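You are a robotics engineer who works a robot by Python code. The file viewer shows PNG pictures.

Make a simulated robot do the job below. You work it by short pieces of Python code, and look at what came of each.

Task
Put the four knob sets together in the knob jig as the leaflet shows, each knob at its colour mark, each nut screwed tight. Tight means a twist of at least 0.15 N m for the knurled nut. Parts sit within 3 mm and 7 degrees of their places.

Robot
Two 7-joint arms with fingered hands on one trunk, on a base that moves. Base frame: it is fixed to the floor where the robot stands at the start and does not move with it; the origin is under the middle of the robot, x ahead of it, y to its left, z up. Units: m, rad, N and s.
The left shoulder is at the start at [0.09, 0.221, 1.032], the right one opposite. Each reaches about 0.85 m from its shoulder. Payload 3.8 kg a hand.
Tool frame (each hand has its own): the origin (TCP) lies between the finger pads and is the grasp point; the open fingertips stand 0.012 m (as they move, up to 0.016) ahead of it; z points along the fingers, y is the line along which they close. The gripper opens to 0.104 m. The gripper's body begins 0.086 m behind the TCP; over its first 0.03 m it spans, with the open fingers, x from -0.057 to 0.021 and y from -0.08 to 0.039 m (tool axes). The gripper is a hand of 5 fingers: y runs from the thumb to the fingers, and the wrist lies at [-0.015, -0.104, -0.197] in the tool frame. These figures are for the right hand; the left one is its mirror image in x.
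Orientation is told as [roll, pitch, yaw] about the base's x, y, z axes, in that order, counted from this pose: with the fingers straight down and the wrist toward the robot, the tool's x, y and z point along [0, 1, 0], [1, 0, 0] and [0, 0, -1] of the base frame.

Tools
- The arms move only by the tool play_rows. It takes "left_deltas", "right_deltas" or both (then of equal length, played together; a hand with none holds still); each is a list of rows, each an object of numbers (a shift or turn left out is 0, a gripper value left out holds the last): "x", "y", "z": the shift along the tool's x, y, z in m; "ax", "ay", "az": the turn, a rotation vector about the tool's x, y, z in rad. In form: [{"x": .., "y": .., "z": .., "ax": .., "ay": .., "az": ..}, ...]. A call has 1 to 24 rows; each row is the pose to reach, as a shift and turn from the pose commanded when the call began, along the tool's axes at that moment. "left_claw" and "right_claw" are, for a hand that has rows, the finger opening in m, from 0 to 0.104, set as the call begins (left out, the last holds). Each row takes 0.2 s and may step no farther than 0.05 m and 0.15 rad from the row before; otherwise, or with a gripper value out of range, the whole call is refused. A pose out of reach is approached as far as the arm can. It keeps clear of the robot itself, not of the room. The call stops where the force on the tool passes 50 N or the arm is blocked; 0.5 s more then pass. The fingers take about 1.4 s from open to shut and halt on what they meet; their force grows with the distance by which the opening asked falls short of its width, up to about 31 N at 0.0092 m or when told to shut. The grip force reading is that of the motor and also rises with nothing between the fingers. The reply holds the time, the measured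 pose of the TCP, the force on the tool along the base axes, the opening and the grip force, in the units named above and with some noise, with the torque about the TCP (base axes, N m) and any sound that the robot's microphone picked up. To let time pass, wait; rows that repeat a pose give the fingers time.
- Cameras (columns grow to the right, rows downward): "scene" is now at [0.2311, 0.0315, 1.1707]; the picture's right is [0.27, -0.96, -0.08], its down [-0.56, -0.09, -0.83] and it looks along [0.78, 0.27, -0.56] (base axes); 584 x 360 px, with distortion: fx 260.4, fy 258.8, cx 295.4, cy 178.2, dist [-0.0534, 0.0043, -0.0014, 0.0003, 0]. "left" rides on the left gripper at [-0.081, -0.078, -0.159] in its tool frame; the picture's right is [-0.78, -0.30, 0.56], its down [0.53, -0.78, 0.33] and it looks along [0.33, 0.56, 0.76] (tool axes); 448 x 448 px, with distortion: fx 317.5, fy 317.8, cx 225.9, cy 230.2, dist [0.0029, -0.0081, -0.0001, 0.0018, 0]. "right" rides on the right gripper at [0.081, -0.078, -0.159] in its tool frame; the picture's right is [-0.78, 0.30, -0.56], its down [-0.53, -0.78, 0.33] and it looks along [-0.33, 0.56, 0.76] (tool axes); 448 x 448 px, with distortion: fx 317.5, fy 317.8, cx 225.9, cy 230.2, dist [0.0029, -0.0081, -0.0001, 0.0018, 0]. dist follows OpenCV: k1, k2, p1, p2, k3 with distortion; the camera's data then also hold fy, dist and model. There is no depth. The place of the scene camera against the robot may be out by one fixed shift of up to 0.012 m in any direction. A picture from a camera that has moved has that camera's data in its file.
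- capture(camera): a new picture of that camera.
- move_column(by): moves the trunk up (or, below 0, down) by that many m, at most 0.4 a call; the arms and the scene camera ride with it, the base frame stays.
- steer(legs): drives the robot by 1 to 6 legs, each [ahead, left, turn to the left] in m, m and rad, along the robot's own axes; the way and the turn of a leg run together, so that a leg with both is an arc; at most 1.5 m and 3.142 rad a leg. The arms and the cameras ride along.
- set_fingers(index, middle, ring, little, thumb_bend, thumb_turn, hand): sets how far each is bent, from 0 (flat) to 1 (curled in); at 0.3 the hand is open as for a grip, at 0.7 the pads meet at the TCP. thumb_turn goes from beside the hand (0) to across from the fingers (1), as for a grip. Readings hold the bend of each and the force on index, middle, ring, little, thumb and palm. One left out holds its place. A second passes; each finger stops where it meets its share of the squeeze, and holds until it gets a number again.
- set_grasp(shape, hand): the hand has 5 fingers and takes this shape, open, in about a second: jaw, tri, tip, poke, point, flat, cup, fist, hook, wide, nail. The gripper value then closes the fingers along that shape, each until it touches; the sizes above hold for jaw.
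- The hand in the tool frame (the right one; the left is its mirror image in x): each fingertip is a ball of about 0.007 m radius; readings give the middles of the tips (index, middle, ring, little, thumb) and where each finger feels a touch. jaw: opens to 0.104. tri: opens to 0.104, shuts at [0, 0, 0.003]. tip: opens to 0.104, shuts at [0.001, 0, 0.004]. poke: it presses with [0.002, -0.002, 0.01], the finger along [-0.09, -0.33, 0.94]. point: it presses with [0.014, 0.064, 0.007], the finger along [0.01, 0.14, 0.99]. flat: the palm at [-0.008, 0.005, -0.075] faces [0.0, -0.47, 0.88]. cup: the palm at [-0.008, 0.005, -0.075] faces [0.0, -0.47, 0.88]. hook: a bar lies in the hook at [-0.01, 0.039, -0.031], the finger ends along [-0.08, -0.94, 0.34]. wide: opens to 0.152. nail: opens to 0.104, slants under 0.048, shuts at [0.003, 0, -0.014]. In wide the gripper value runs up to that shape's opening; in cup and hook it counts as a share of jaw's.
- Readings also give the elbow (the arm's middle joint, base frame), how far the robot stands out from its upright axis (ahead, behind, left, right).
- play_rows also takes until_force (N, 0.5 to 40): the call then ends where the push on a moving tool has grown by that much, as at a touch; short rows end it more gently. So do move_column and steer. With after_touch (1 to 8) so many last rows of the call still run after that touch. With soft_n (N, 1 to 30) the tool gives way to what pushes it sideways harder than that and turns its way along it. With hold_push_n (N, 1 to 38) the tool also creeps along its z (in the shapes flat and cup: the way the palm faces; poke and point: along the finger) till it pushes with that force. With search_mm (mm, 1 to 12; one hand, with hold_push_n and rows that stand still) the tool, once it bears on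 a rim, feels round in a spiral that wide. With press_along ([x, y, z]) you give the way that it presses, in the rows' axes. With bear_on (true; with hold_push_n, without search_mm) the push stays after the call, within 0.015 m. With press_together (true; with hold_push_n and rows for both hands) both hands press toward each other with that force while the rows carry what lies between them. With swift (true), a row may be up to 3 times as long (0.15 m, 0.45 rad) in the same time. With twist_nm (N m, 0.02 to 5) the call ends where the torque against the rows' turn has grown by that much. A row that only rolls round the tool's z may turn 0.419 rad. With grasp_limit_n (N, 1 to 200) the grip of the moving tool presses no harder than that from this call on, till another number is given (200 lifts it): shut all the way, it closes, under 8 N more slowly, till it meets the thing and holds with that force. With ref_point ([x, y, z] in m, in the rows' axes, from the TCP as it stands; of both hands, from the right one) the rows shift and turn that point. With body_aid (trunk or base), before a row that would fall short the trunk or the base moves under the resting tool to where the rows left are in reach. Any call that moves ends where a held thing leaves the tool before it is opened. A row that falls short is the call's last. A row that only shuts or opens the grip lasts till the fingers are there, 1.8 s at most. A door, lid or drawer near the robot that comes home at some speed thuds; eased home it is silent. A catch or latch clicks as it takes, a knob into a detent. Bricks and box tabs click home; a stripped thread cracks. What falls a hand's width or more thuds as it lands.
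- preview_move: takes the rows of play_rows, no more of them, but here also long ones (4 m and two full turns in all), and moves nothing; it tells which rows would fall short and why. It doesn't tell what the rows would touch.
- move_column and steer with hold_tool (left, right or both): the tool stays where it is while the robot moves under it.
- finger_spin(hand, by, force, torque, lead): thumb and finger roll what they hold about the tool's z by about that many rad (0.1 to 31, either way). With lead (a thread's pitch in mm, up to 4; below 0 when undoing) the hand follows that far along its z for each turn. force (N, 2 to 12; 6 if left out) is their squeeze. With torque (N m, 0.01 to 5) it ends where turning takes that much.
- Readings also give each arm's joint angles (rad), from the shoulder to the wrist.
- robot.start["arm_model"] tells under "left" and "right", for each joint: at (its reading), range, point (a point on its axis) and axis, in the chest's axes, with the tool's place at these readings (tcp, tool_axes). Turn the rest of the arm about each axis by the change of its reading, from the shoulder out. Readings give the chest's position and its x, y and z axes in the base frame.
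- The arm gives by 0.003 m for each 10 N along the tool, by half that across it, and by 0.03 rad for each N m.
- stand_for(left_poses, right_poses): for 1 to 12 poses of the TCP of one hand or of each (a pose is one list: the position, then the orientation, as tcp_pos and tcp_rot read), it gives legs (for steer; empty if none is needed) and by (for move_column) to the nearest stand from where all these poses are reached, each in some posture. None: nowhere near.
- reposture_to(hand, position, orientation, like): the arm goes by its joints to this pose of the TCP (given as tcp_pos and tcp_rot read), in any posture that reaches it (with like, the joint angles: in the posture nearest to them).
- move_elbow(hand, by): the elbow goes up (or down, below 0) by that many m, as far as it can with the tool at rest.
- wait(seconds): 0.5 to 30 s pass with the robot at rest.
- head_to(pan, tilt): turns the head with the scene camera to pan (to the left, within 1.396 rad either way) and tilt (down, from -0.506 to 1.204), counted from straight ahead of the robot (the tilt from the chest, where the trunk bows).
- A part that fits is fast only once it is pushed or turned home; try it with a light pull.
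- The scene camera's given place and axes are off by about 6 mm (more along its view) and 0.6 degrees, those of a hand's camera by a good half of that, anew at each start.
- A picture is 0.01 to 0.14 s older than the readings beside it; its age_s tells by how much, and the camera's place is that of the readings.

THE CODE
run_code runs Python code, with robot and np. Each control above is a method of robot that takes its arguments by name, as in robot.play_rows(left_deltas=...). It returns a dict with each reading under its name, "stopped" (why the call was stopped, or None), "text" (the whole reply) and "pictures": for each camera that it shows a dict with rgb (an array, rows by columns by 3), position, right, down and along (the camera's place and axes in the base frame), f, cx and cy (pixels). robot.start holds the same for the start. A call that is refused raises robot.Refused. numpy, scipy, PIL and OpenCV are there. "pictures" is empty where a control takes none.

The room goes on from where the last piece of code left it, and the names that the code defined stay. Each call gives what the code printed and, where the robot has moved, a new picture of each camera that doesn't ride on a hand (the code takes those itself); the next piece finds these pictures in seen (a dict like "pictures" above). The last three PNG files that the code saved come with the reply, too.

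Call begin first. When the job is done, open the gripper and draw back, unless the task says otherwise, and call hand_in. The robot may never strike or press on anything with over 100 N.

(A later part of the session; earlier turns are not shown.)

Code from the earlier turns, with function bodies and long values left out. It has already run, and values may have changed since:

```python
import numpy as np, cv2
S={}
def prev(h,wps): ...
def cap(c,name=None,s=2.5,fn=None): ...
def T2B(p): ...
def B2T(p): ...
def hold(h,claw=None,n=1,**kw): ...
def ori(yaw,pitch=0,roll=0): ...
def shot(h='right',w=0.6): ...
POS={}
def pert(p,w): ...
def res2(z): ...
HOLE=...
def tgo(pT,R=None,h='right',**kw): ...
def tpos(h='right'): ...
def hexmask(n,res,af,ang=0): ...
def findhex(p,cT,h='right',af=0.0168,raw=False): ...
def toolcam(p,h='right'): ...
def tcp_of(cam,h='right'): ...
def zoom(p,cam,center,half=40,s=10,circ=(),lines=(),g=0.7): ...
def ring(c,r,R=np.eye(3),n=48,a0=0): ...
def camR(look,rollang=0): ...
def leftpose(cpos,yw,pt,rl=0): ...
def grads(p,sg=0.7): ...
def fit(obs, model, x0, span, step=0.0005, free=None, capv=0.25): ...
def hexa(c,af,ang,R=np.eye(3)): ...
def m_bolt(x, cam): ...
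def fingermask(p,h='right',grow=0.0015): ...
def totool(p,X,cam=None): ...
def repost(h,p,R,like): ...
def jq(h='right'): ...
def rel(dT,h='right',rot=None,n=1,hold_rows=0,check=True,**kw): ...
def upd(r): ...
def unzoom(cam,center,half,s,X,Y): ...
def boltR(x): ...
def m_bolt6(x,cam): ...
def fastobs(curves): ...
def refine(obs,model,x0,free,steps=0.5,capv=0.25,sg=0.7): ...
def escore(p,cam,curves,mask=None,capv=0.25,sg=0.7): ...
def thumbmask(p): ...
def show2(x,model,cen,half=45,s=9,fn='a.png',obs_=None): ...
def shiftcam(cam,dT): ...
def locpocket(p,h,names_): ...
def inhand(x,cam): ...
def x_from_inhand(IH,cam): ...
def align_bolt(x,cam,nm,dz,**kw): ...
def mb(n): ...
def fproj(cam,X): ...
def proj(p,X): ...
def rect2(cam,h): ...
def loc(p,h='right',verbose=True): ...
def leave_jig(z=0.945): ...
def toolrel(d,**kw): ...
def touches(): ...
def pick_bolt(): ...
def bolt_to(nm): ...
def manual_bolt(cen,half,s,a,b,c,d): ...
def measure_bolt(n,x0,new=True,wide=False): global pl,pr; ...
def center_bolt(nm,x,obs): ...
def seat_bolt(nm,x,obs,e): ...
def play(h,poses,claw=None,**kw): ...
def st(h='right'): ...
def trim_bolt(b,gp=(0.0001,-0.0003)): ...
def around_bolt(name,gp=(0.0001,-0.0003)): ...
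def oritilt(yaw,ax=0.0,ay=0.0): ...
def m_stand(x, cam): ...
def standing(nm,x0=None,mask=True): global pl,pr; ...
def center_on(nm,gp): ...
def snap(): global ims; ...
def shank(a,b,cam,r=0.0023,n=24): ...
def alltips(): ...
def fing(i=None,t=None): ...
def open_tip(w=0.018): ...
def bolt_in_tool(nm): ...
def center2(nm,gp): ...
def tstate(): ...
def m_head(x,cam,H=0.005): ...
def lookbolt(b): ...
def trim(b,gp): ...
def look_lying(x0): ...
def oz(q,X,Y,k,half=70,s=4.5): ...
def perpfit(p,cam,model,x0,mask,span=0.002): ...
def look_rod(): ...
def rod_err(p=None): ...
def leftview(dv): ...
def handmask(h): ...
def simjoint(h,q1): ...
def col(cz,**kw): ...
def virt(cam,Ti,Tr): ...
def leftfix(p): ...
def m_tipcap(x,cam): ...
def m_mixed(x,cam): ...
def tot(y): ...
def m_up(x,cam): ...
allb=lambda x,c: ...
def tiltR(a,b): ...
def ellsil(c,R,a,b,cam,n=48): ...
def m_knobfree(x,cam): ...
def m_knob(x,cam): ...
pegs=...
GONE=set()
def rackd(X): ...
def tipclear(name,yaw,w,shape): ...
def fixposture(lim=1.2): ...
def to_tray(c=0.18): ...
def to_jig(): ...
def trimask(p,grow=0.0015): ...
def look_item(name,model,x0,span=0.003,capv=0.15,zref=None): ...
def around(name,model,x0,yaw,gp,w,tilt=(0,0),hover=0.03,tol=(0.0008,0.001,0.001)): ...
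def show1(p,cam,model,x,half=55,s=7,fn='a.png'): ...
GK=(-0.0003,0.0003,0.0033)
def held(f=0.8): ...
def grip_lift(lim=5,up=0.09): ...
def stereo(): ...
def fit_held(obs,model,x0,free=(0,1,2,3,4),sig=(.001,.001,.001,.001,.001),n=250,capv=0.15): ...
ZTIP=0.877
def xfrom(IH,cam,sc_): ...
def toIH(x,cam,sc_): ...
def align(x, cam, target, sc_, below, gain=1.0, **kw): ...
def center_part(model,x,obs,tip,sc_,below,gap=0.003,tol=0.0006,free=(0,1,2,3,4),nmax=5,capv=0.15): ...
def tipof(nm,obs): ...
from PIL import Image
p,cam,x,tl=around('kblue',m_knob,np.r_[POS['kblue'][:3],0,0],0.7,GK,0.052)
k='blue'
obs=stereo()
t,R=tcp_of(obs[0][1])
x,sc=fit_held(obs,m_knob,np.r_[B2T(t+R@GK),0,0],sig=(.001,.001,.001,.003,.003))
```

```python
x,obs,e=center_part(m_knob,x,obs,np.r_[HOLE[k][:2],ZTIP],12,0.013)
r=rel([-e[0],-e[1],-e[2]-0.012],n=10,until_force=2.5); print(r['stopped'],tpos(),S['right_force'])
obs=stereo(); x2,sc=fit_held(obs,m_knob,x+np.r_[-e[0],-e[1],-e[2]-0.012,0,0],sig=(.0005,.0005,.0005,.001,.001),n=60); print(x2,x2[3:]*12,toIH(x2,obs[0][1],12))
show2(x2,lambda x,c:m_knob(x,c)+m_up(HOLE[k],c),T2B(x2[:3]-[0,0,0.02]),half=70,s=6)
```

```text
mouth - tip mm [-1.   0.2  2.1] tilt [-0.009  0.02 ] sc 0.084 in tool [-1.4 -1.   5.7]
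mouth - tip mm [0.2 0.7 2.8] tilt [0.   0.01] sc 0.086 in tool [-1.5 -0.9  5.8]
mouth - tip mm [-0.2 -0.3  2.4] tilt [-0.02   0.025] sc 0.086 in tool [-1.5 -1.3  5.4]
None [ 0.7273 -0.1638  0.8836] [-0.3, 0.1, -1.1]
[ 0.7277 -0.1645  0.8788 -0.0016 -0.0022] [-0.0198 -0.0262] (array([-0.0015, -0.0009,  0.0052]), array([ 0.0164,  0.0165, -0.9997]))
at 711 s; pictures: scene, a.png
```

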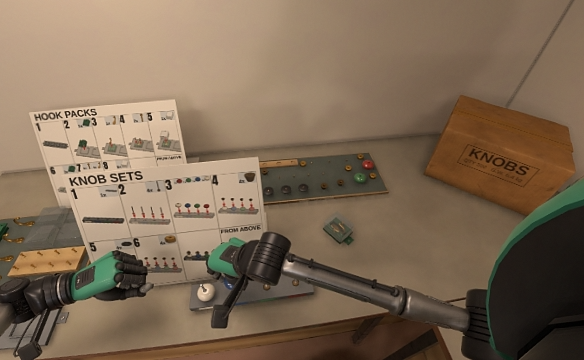

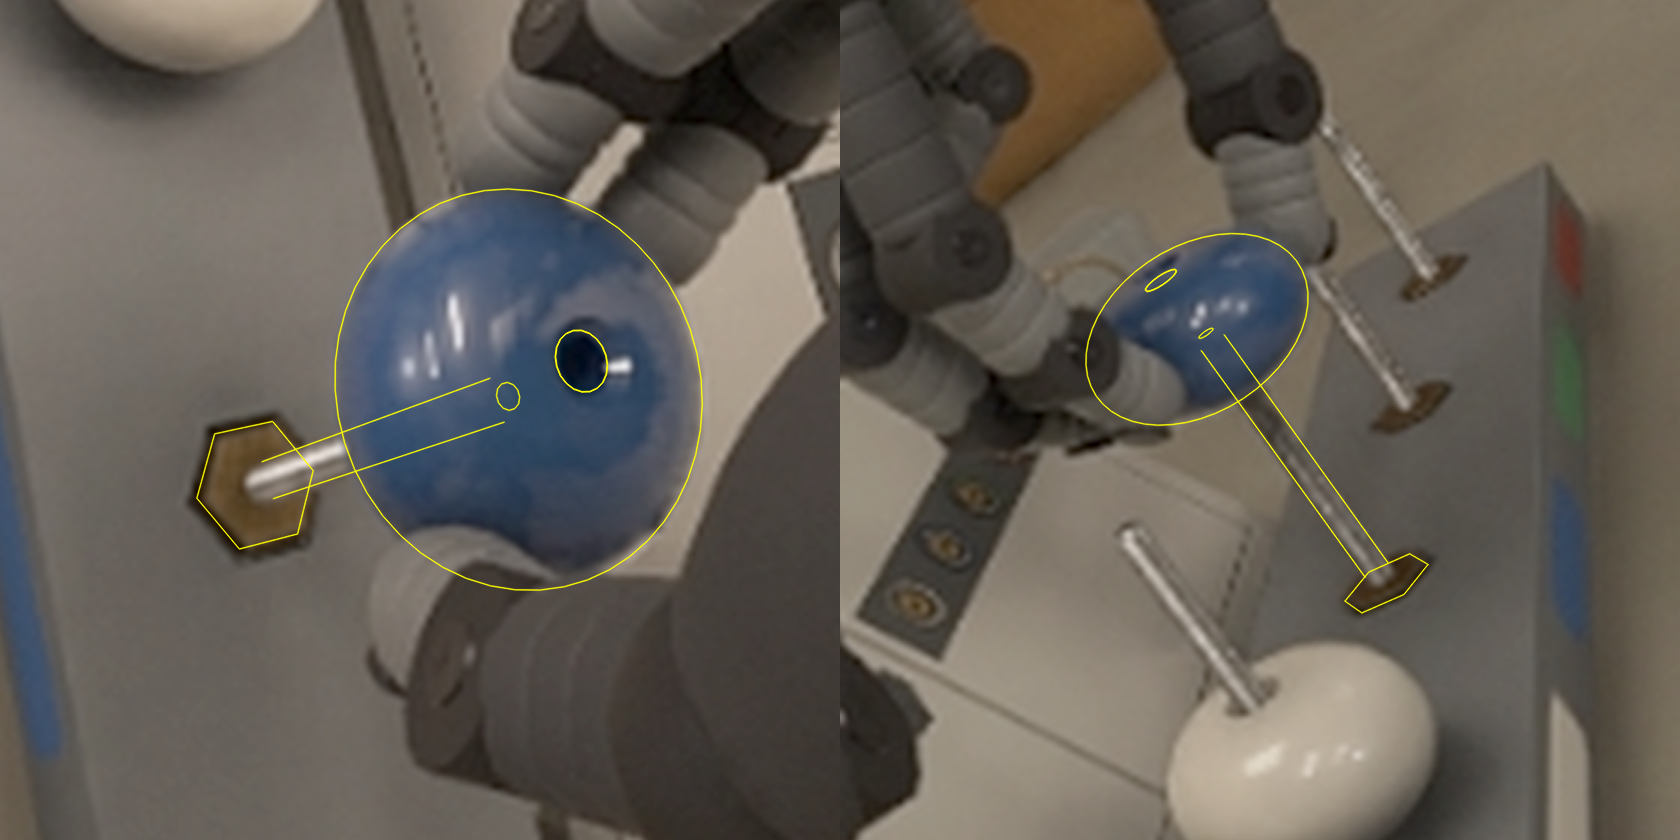

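```python
def seat_knob():
    r=rel([0,0,0.8435-tpos()[2]],n=16,until_force=2.5); print(r['stopped'],tpos(),S['right_force'],S['right_finger forces'])
    if r['stopped']: raise Exception('early stop')
    r=rel([0,0,-0.007],n=7,until_force=2.5); print(r['stopped'],tpos(),S['right_force'],S['right_finger forces'])
    hold('right',0.052,grasp_limit_n=200); hold('right',n=2); print(S['right_finger forces'],S['right_width'])
    r=rel([0,0,0.92-tpos()[2]],n=10,until_force=4); print(r['stopped'],tpos())
def both(fn='b.png'):
    pl=cap('left',s=0); pr=shot(w=0.5)
    im=np.hstack([pl['rgb'],pr['rgb']]); Image.fromarray(im).resize((1792,896),Image.LANCZOS).save(fn)
seat_knob(); both()
leave_jig(); to_tray()
print(tipclear('kgreen',1.0,0.052,'tri'))
p,cam,x,tl=around('kgreen',m_knob,np.r_[POS['kgreen'][:3],0,0],1.0,GK,0.052)
show1(p,cam,m_knob,x,half=75,s=6)
```

```text
None [ 0.7262 -0.1631  0.8426] [0.2, -0.1, -0.1] [1.8, 2.3, 0.0, 0.1, 4.1, 0.0]
  > stopped in row 7 (right hand): the force on the tool changed by as much as was asked; the commanded pose now lies on the row's line, as far along as the tool got
stopped in row 7 (right hand): the force on the tool changed by as much as was asked; the commanded pose now lies on the row's line, as far along as the tool got [ 0.7264 -0.163   0.8393] [0.5, -0.4, 0.8] [2.0, 2.4, 0.0, 0.0, 4.4, 0.0]
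[0.0, 0.0, 0.0, 0.1, 0.0, 0.1] 0.0518
None [ 0.727  -0.1631  0.9194]
0.012750956964323504
clear (0.29, np.float64(0.149), np.float64(0.044)) [0.724, 1.107, -0.161, 1.234, 1.555, -1.398, -0.918]
kgreen [ 1.0439 -0.5685  0.8245] sc 0.094 in tool [-1.   0.1 33.7]
kgreen [ 1.0443 -0.5681  0.8245] sc 0.105 in tool [0.1 0.2 2.3]
kgreen [ 1.0442 -0.5689  0.8245] sc 0.103 in tool [-0.1 -0.   3.3]
F 0.1,0.1 - tips [0.0091, 0.0331, 0.0042] [0.0008, -0.0336, 0.0032] [-0.35, -0.13, -0.15]
at 739 s; pictures: scene, b.png, a.png
```

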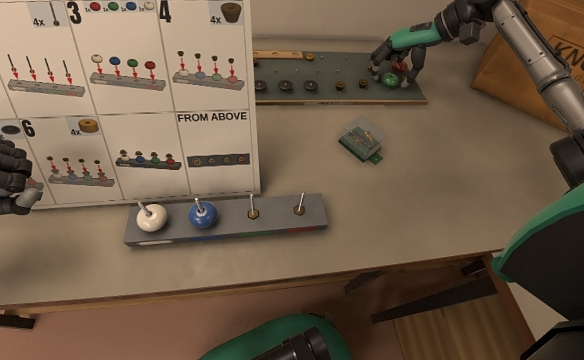

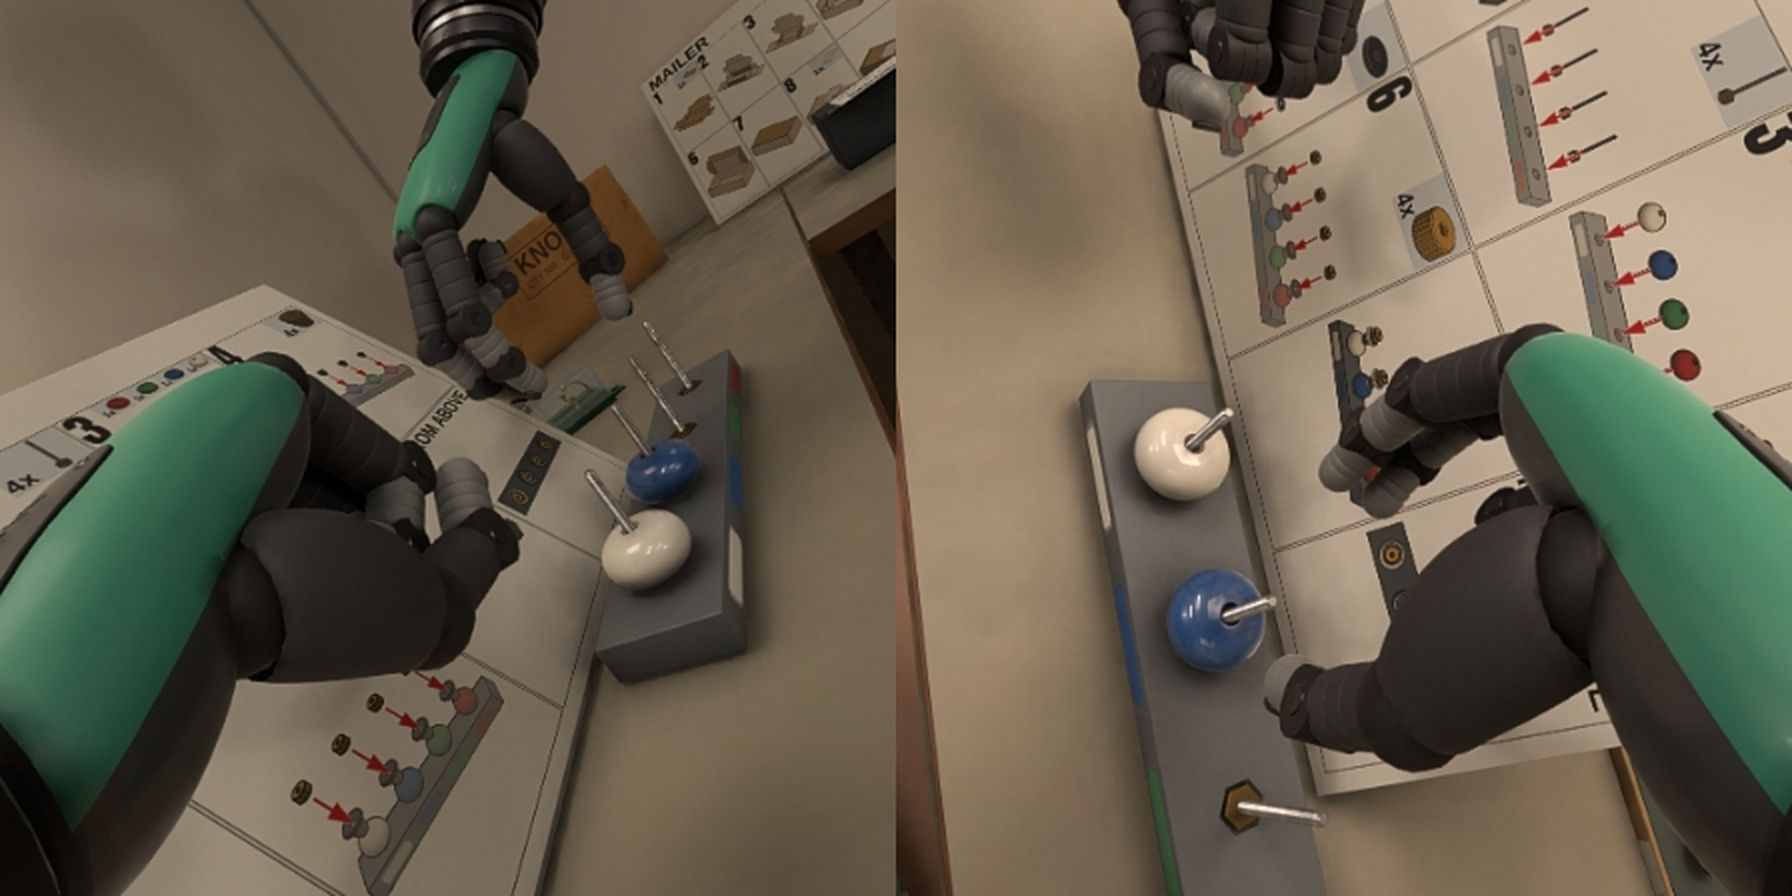

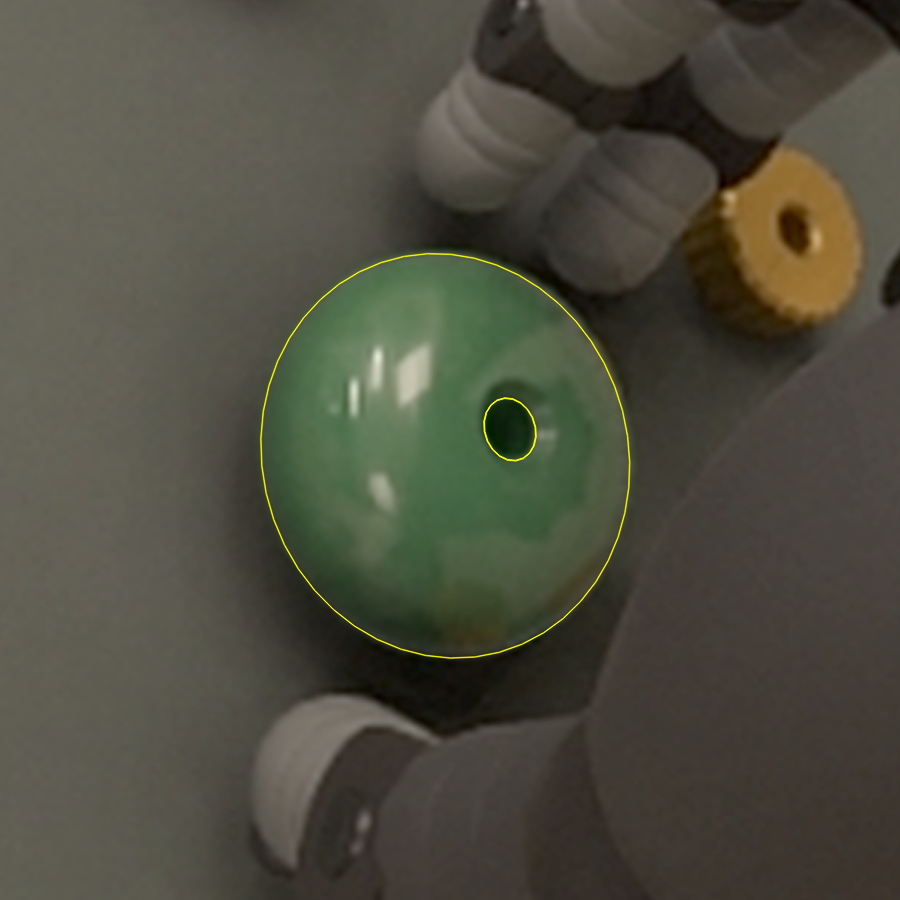

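```python
def bring_knob(k,dv):
    to_jig(); held()
    if dv: leftview(dv)
    tgo([*HOLE[k][:2],0.945],ori(0.9)); tgo([*HOLE[k][:2],0.912],ori(0.9)); held()
    obs=stereo(); t,R=tcp_of(obs[0][1]); x,sc=fit_held(obs,m_knob,np.r_[B2T(t+R@(GK+[-0.001,-0.001,0.0015])),0,0],sig=(.001,.001,.001,.003,.003))
    print(x,x[3:]*12,sc,toIH(x,obs[0][1],12))
    show2(x,lambda x,c:m_knob(x,c)+m_up(HOLE[k],c),T2B(x[:3]-[0,0,0.01]),half=60,s=7,obs_=obs)
    return x,obs
grip_lift(lim=5); GONE.add('kgreen')
k='green'; x,obs=bring_knob(k,-0.07)
```

```text
[1.7, 2.7, 0.0, 0.1, 4.8, 0.0] 0.0293
   right_touch: [[0.0056, 0.016, 0.0035], [-0.008, 0.016, 0.0046], -, -, [-0.0012, -0.0211, 0.0029]] tips [0.0092, 0.0207, 0.0042] [-0.0091, 0.0212, 0.0037] [0.0001, -0.0255, 0.0032]
   right_touch: [[0.0062, 0.0162, 0.0043], [-0.0075, 0.0161, 0.0056], -, -, [-0.0011, -0.021, 0.0032]] tips [0.0096, 0.019, 0.0042] [-0.0088, 0.0213, 0.0051] [0.0001, -0.0262, 0.0031]
Traceback (most recent call last):
  File "code103", line 10, in <module>
    k='green'; x,obs=bring_knob(k,-0.07)
                     ~~~~~~~~~~^^^^^^^^^
  File "code103", line 5, in bring_knob
    obs=stereo(); t,R=tcp_of(obs[0][1]); x,sc=fit_held(obs,m_knob,np.r_[B2T(t+R@(GK+[-0.001,-0.001,0.0015])),0,0],sig=(.001,.001,.001,.003,.003))
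                                                                                 ~~^~~~~~~~~~~~~~~~~~~~~~~
TypeError: can only concatenate tuple (not "list") to tuple
at 755 s; pictures: scene
```

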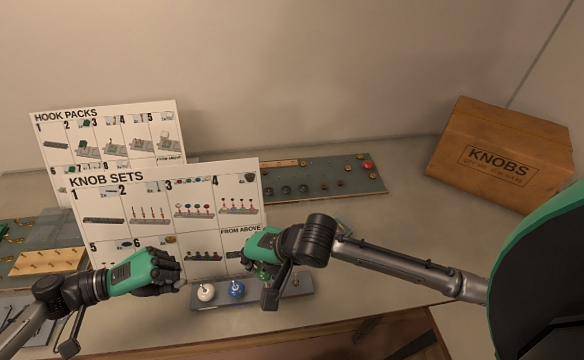

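```python
GK=np.array(GK)
obs=stereo(); t,R=tcp_of(obs[0][1]); x,sc=fit_held(obs,m_knob,np.r_[B2T(t+R@(GK+[-0.001,-0.001,0.0015])),0,0],sig=(.001,.001,.001,.003,.003))
print(x,x[3:]*12,sc,toIH(x,obs[0][1],12)); alltips(); print(S['right_finger forces'])
show2(x,lambda x,c:m_knob(x,c)+m_up(HOLE[k],c),T2B(x[:3]-[0,0,0.01]),half=60,s=7,obs_=obs)
```

```text
[ 0.7267 -0.238   0.9061 -0.0007  0.0028] [-0.0089  0.034 ] 0.08347309732308295 (array([-0.0008, -0.0019,  0.0044]), array([-0.0193,  0.0238, -0.9995]))
   right_touch: [[0.0076, 0.0162, 0.0039], [-0.008, 0.016, 0.005], -, -, [0.0006, -0.0201, 0.0032]] tips [0.0102, 0.0207, 0.0036] [-0.0088, 0.0213, 0.0051] [0.0008, -0.0259, 0.0029]
[1.6, 3.8, 0.0, 0.0, 5.5, 0.0]
at 756 s; pictures: scene, a.png
```

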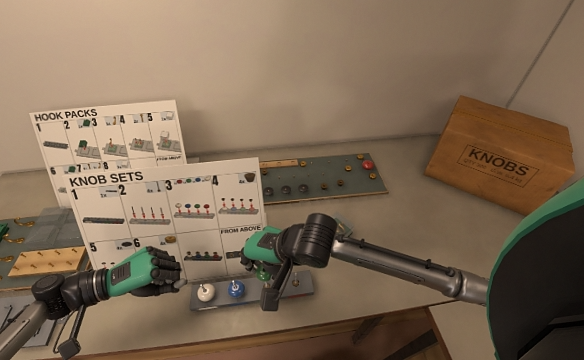

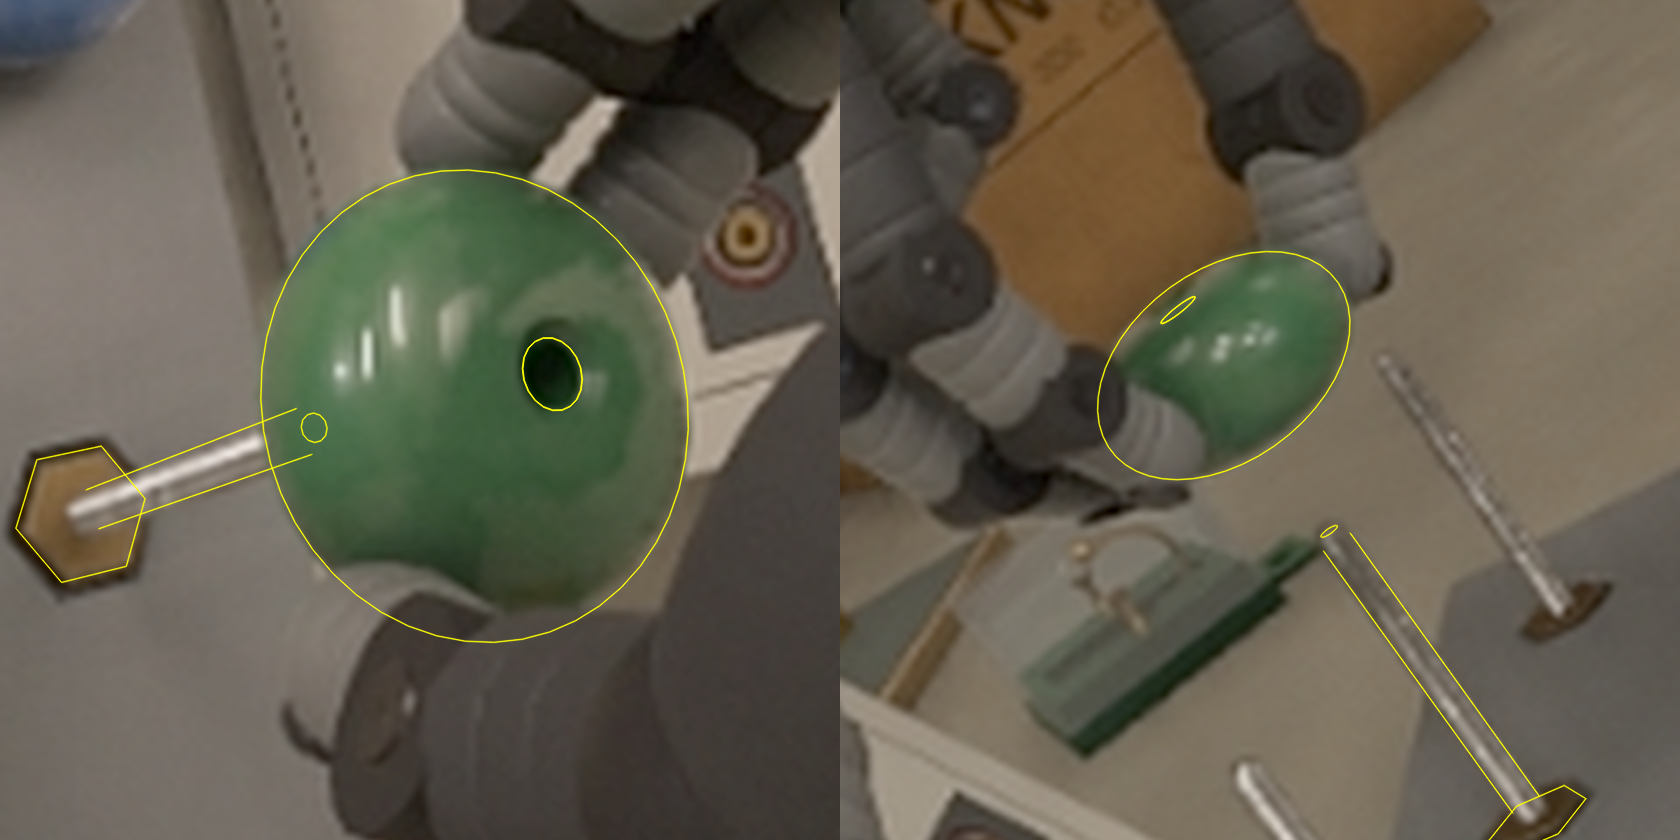

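```python
def thread_knob(k,x,obs):
    x,obs,e=center_part(m_knob,x,obs,np.r_[HOLE[k][:2],ZTIP],12,0.013)
    r=rel([-e[0],-e[1],-e[2]-0.012],n=10,until_force=2.5); print(r['stopped'],tpos(),S['right_force'])
    obs=stereo(); x2,sc=fit_held(obs,m_knob,x+np.r_[-e[0],-e[1],-e[2]-0.012,0,0],sig=(.0005,.0005,.0005,.001,.001),n=60); print(x2,x2[3:]*12,toIH(x2,obs[0][1],12))
    show2(x2,lambda x,c:m_knob(x,c)+m_up(HOLE[k],c),T2B(x2[:3]-[0,0,0.02]),half=70,s=6,obs_=obs)
    return x2,obs
x,obs=thread_knob(k,x,obs)
```

```text
mouth - tip mm [-0.7 -0.3  2.1] tilt [-0.002  0.05 ] sc 0.078 in tool [-1.  -1.8  5.2]
mouth - tip mm [ 0.2 -0.1  3.2] tilt [-0.013 -0.   ] sc 0.078 in tool [-1.2 -1.4  5.5]
None [ 0.7266 -0.2337  0.8822] [-0.2, 0.3, -1.7]
[ 0.7267 -0.2351  0.8785  0.0044 -0.0018] [ 0.0527 -0.0219] (array([-0.0007, -0.0013,  0.0047]), array([-0.0552, -0.0167, -0.9983]))
at 761 s; pictures: scene, a.png
```

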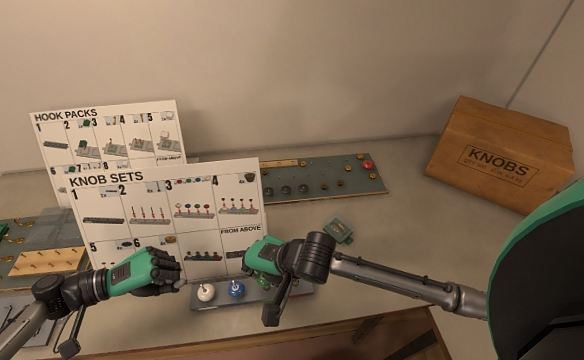

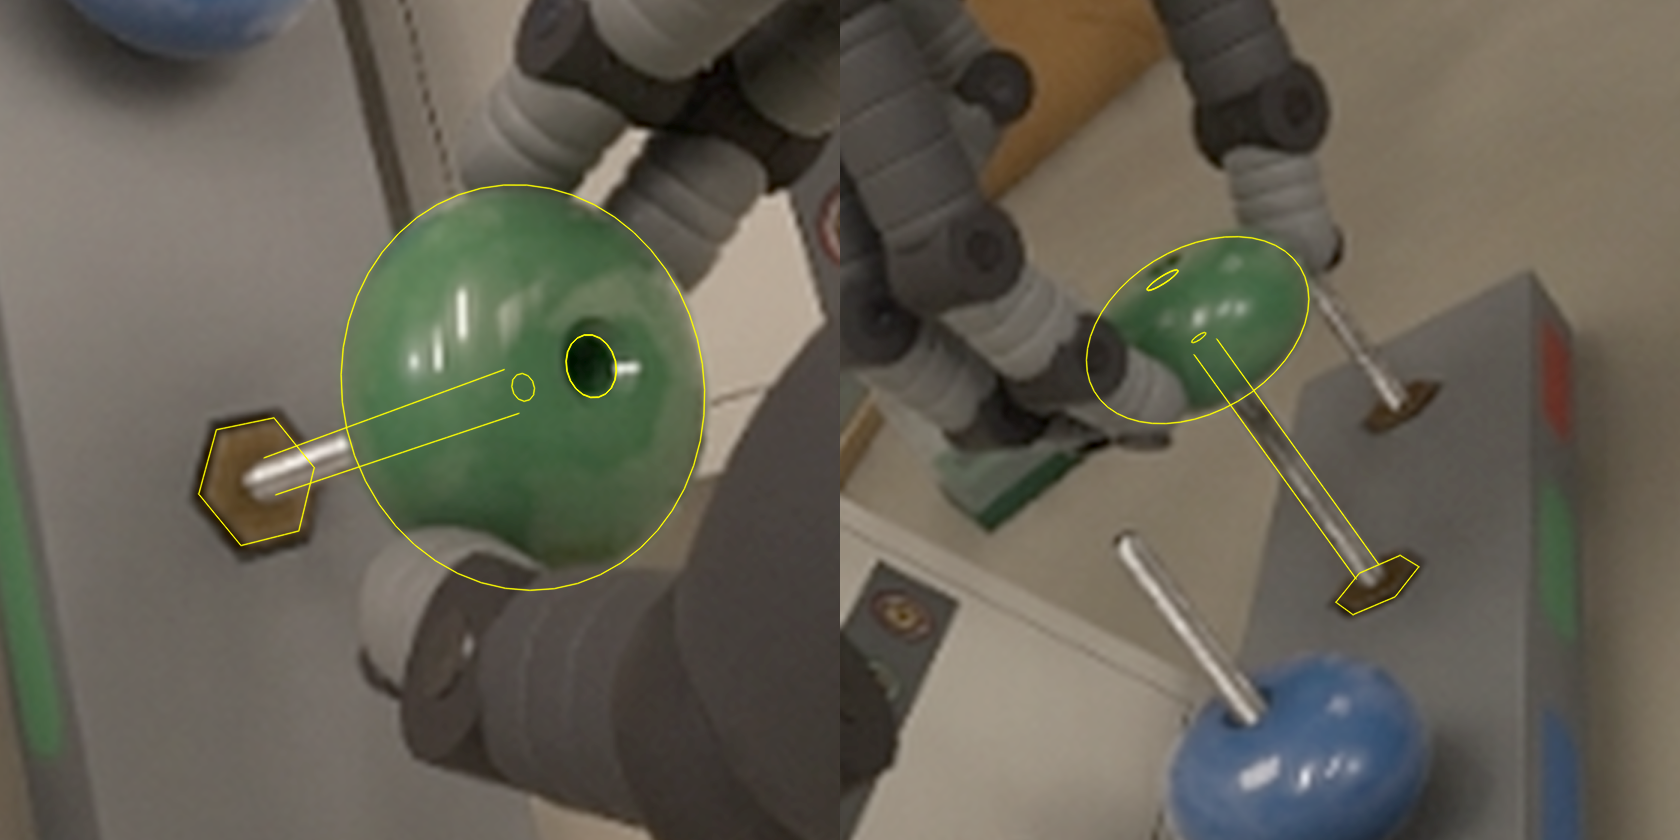

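```python
seat_knob(); both()
leave_jig(); leftview(0); to_tray()
print(tipclear('kred',1.2,0.052,'tri'))
p,cam,x,tl=around('kred',m_knob,np.r_[POS['kred'][:3],0,0],1.2,GK,0.052)
show1(p,cam,m_knob,x,half=90,s=5)
```

```text
None [ 0.726  -0.2338  0.8447] [-0.1, 0.1, -0.2] [1.8, 3.8, 0.0, 0.1, 5.5, 0.0]
None [ 0.7263 -0.2335  0.8378] [0.2, 0.2, 1.3] [1.8, 3.8, 0.0, 0.0, 5.8, 0.0]
[0.0, 0.0, 0.1, 0.1, 0.0, 0.0] 0.0521
None [ 0.7265 -0.2331  0.921 ]
0.018000360273722038
Traceback (most recent call last):
  File "code106", line 4, in <module>
    p,cam,x,tl=around('kred',m_knob,np.r_[POS['kred'][:3],0,0],1.2,GK,0.052)
               ~~~~~~^^^^^^^^^^^^^^^^^^^^^^^^^^^^^^^^^^^^^^^^^^^^^^^^^^^^^^^
  File "code92", line 31, in around
    tgo([min(c[0],1.10),min(c[1],-0.30),0.93],R); fixposture()
    ~~~^^^^^^^^^^^^^^^^^^^^^^^^^^^^^^^^^^^^^^^^^
  File "code29", line 2, in tgo
    def tgo(pT,R=None,h='right',**kw): return go(h,T2B(pT),R,**kw)
                                              ~~^^^^^^^^^^^^^^^^^^
  File "code16", line 9, in go
    if not t.startswith('every'): raise Exception(t)
                                  ^^^^^^^^^^^^^^^^^^
Exception: right hand would fall short: row 1 (row 1: the arm is stretched; short by 0.01 m and 0.017 rad; the last pose is in reach with the trunk moved by -0.05 m; with body_aid the robot looks for a place from which the rows are in reach)
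right fingertips at the last pose, as now bent (base frame): [[1.205, -0.319, 0.925], [1.223, -0.321, 0.925], [1.233, -0.363, 0.985], [1.244, -0.366, 0.991], [1.203, -0.386, 0.926]]
at 784 s; pictures: scene, b.png
```

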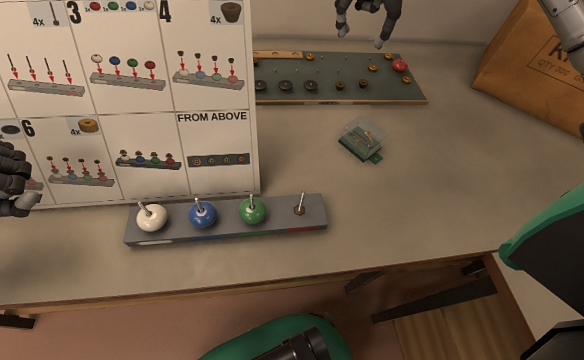

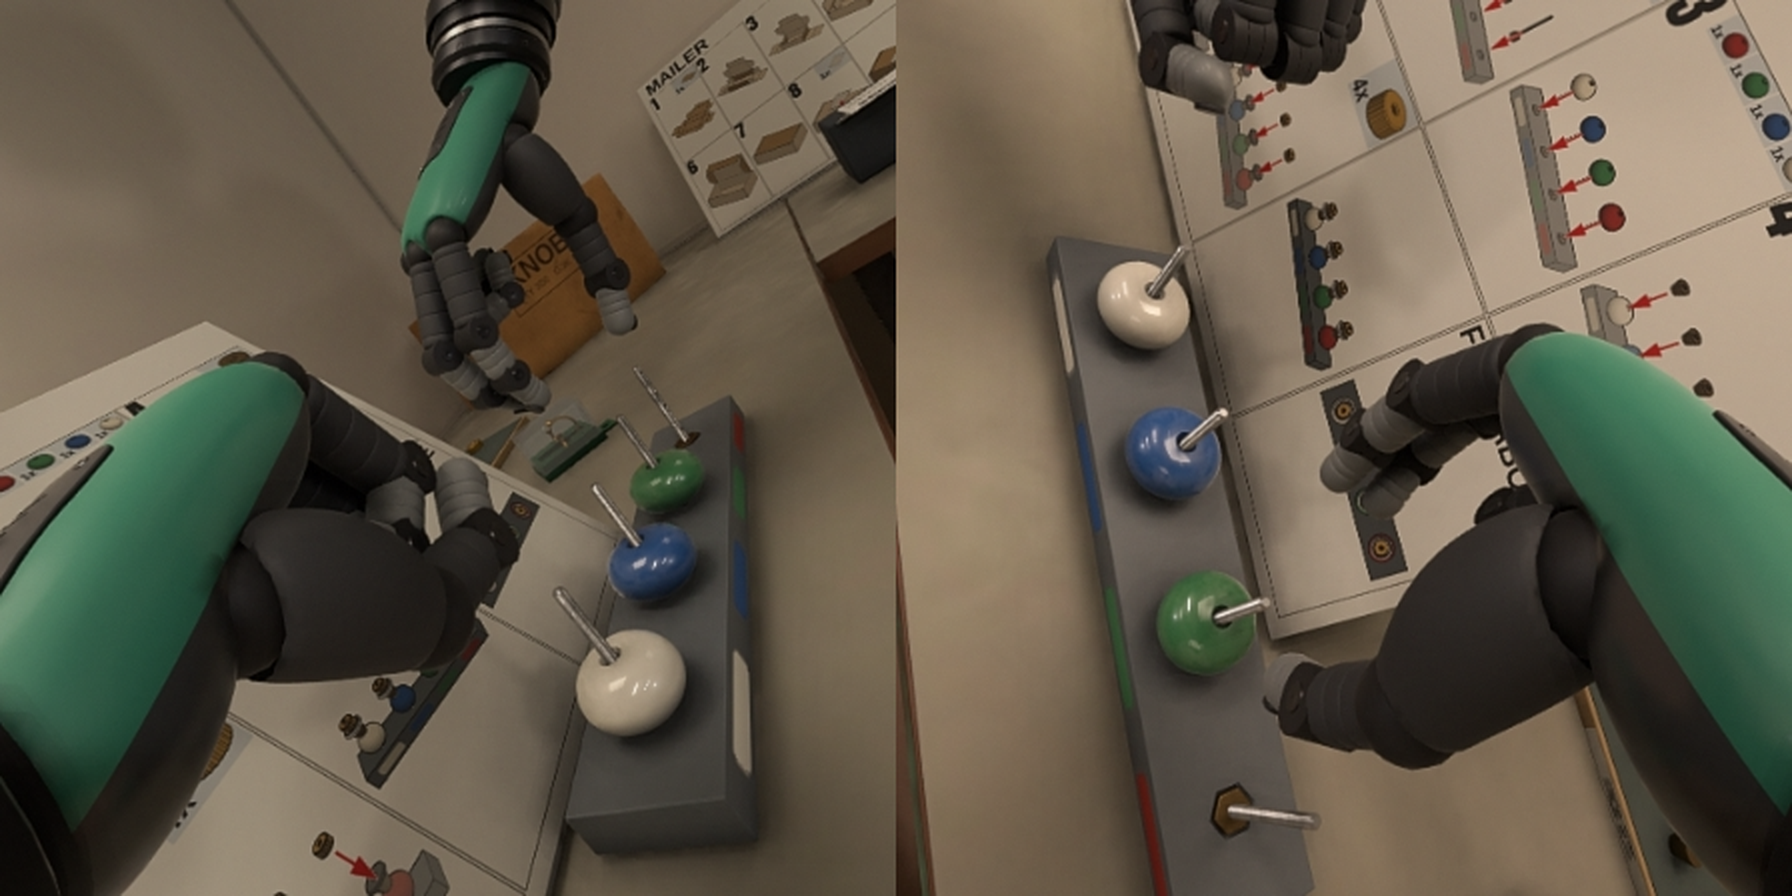

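```python
print(tpos(),S['right_tcp_rot'],S['right_joint angles'],S['trunk travel left (down, up)'])
for yaw in (0.3,0.5,0.7,0.9,1.0,1.1,1.2,1.4):
    c=POS['kred']; R=ori(yaw)
    print(yaw,round(tipclear('kred',yaw,0.052,'tri'),4),prev('right',[(T2B([c[0],c[1],0.90]),R),(T2B([c[0],c[1],0.828]),R)])[:230].split('\n')[0])
```

```text
[ 0.9983 -0.4435  0.9518] [-0.001, 0.003, 1.121] [0.796, 1.182, -0.223, 1.726, 1.492, -1.396, -0.312] [-0.18, 0.276]
0.3 -0.0034 every row is in reach
0.5 -0.001 every row is in reach
0.7 0.0025 every row is in reach
0.9 0.0084 every row is in reach
1.0 0.0117 every row is in reach
1.1 0.0152 right hand would fall short: row 2 (row 2: the arm is stretched; short by 0.037 m and 0.0 rad; the last pose is in reach with the trunk moved by -0.05 m; with body_aid the robot looks for a place from which the rows are in reach)
1.2 0.018 right hand would fall short: row 1, 2 (row 1: the arm is stretched; short by 0.011 m and 0.017 rad; the last pose is in reach with the trunk moved by -0.05 m; with body_aid the robot looks for a place from which the rows are in re
1.4 0.017 right hand would fall short: row 1, 2 (row 1: the arm is stretched; short by 0.03 m and 0.07 rad; the last pose is in reach with the trunk moved by -0.1 m; with body_aid the robot looks for a place from which the rows are in reach
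at 784 s; pictures: scene
```

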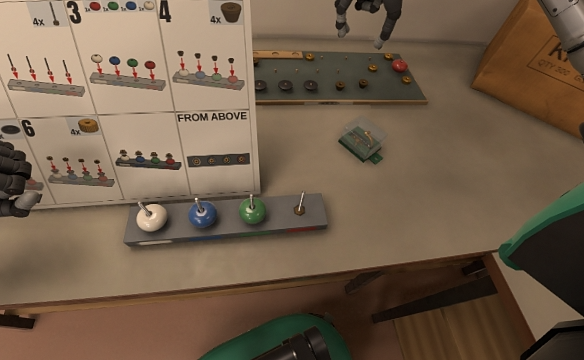

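```python
col(0.15,hold_tool='both'); fixposture()
p,cam,x,tl=around('kred',m_knob,np.r_[POS['kred'][:3],0,0],0.97,GK,0.052)
show1(p,cam,m_knob,x,half=90,s=5)
```

```text
fixposture [ 0.89   1.203 -0.201  1.749  1.524 -1.464 -0.279] -> None
Traceback (most recent call last):
  File "code108", line 1, in <module>
    col(0.15,hold_tool='both'); fixposture()
                                ~~~~~~~~~~^^
  File "code92", line 13, in fixposture
    if not c or c[0][0]>0.03: raise Exception('posture')
                              ^^^^^^^^^^^^^^^^^^^^^^^^^^
Exception: posture
at 785 s; pictures: scene
```

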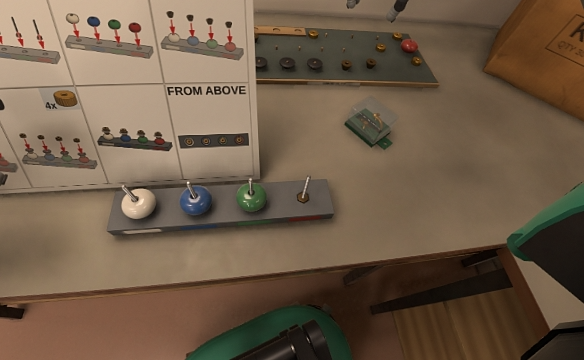

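```python
tgo([1.09,-0.60,0.925],ori(0.97),step=0.03); print(S['right_joint angles'],S['right_elbow'],S['trunk travel left (down, up)'])
p,cam,x,tl=around('kred',m_knob,np.r_[POS['kred'][:3],0,0],0.97,GK,0.052)
show1(p,cam,m_knob,x,half=90,s=5)
```

```text
[1.326, 1.025, -0.339, 0.871, 1.391, -1.639, -0.997] [0.8601, -0.4414, 1.0165] [-0.15, 0.306]
clear (0.325, np.float64(0.091), np.float64(0.043)) [1.257, 0.981, -0.328, 0.738, 1.379, -1.543, -1.136]
kred [ 1.1029 -0.6159  0.8245] sc 0.104 in tool [-2.9 -0.6 32.8]
kred [ 1.1011 -0.6165  0.8245] sc 0.117 in tool [-0.  -0.1  2. ]
kred [ 1.1027 -0.6159  0.8245] sc 0.115 in tool [-0.5  0.4  3.9]
F 0.1,0.0 - tips [0.0082, 0.0333, 0.0041] [0.0011, -0.034, 0.003] [0.14, 0.04, 0.03]
at 793 s; pictures: scene, a.png
```

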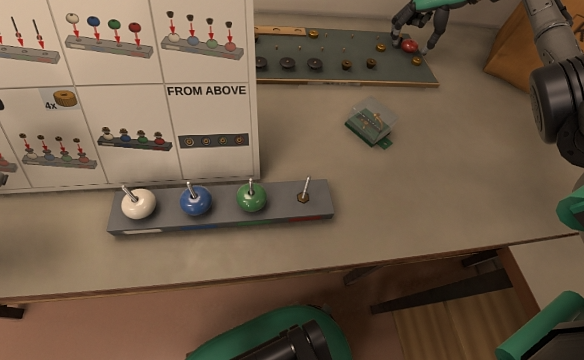

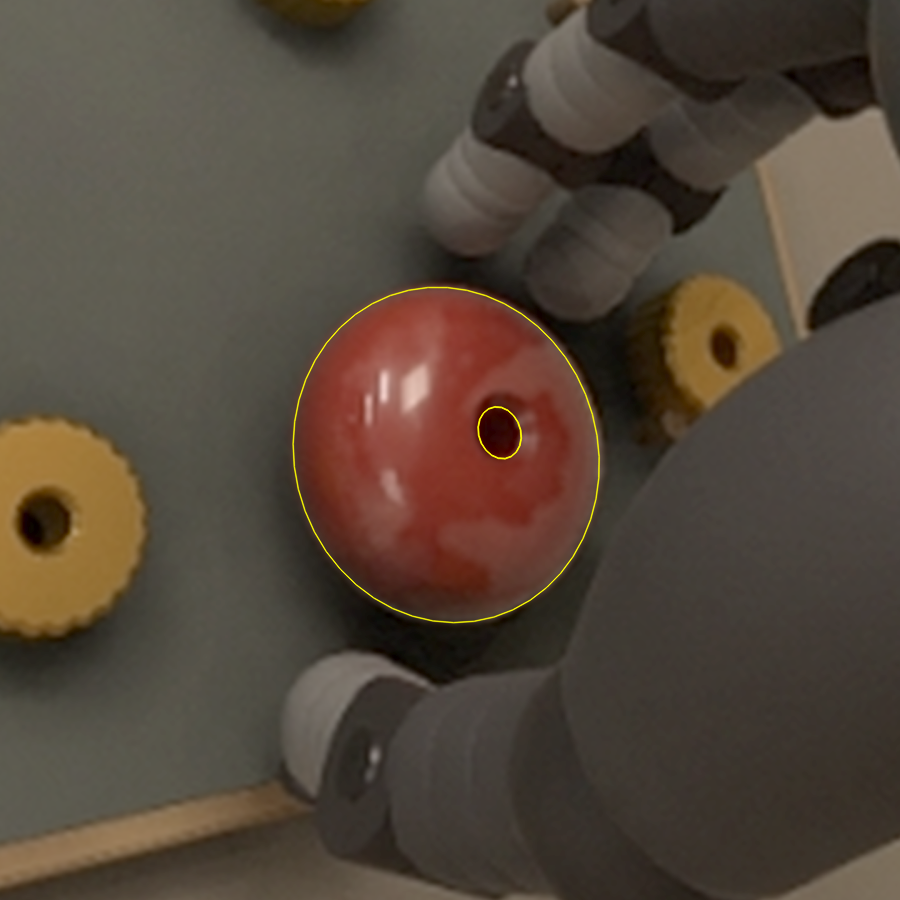

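```python
grip_lift(lim=5); GONE.add('kred')
tgo([1.03,-0.50,0.93],ori(0.9),step=0.03); print(S['right_joint angles']); col(0.22,hold_tool='both'); print(S['right_joint angles']); held()
k='red'; x,obs=bring_knob(k,-0.14)
```

```text
[3.2, 1.2, 0.0, 0.0, 4.4, 0.0] 0.0307
   right_touch: [[0.0085, 0.0162, 0.0044], [-0.006, 0.0174, 0.0047], -, -, [0.0002, -0.0198, 0.0036]] tips [0.0088, 0.0207, 0.0039] [-0.0094, 0.0211, 0.0046] [-0.0019, -0.0261, 0.0035]
   right_touch: [[0.0073, 0.0162, 0.0031], [-0.0052, 0.0163, 0.0041], -, -, [-0.0006, -0.0202, 0.003]] tips [0.0088, 0.0207, 0.0039] [-0.0094, 0.0211, 0.0046] [-0.0019, -0.0261, 0.0035]
[0.878, 1.213, -0.183, 1.552, 1.559, -1.454, -0.489]
[0.723, 1.121, -0.251, 1.456, 1.491, -1.321, -0.583]
[ 0.7277 -0.3093  0.9064 -0.0013 -0.0004] [-0.0154 -0.0051] 0.08873359416034651 (array([-0.0016, -0.0018,  0.0046]), array([ 0.0152,  0.008 , -0.9999]))
at 814 s; pictures: scene, a.png
```

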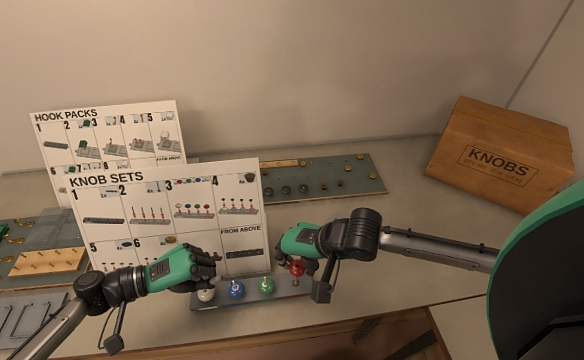

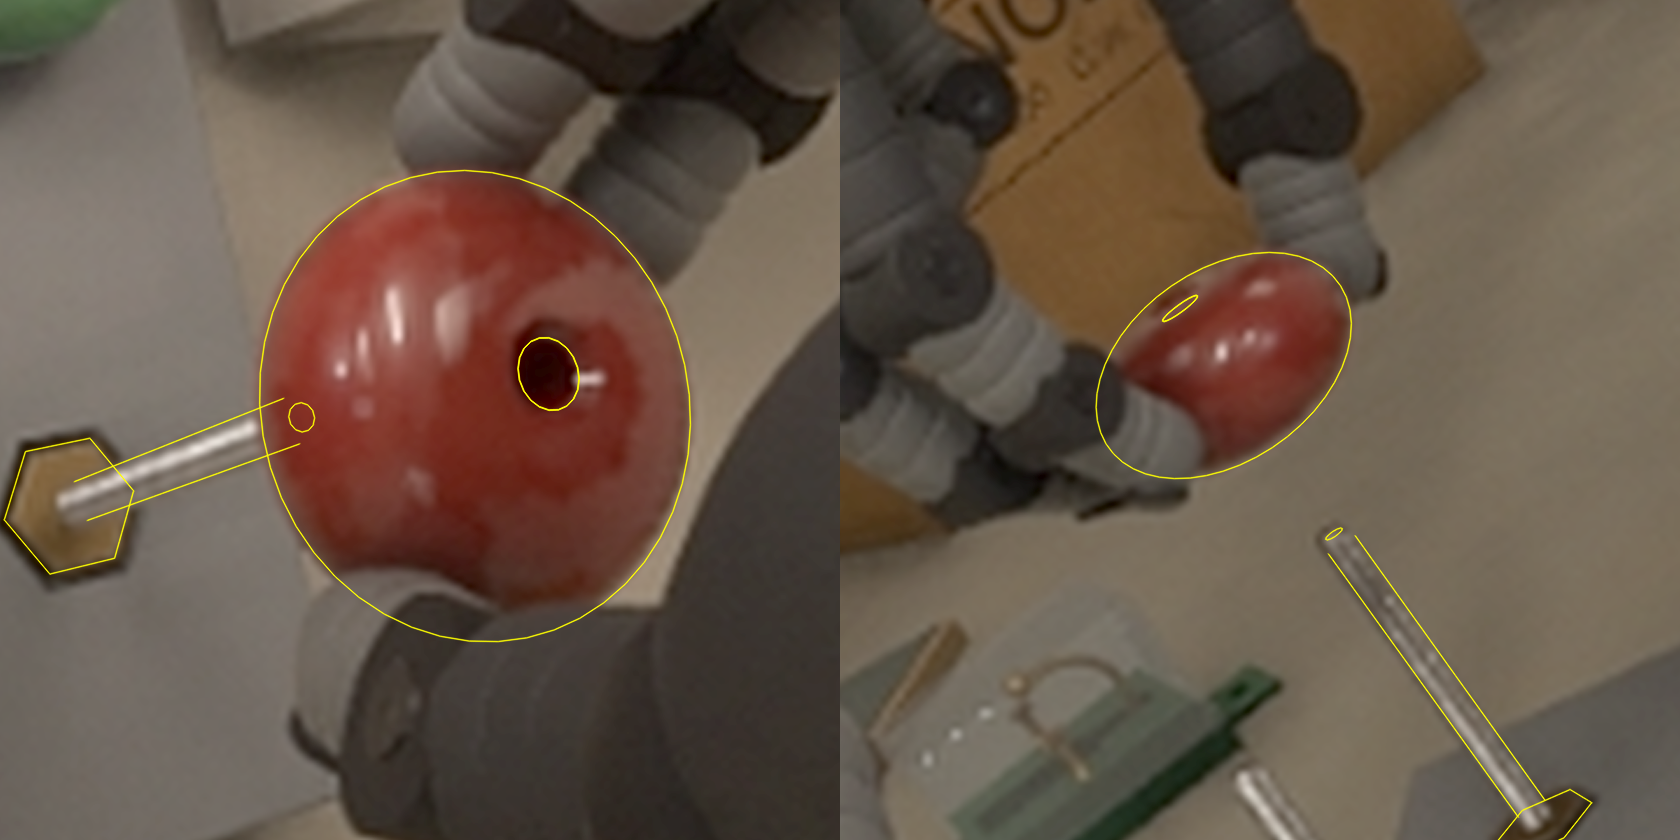

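```python
x,obs=thread_knob(k,x,obs)
```

```text
mouth - tip mm [0.3 0.7 2.8] tilt [0.008 0.022] sc 0.088 in tool [-1.7 -1.7  5.4]
mouth - tip mm [-0.4  0.5  3.2] tilt [-0.015  0.017] sc 0.089 in tool [-1.6 -1.8  5. ]
None [ 0.726  -0.3033  0.8833] [-0.6, 0.7, -1.7]
[ 0.7272 -0.3048  0.8779  0.0019 -0.0026] [ 0.0234 -0.0307] (array([-0.0017, -0.0015,  0.0051]), array([ 0.0103, -0.0236, -0.9997]))
at 819 s; pictures: scene, a.png
```

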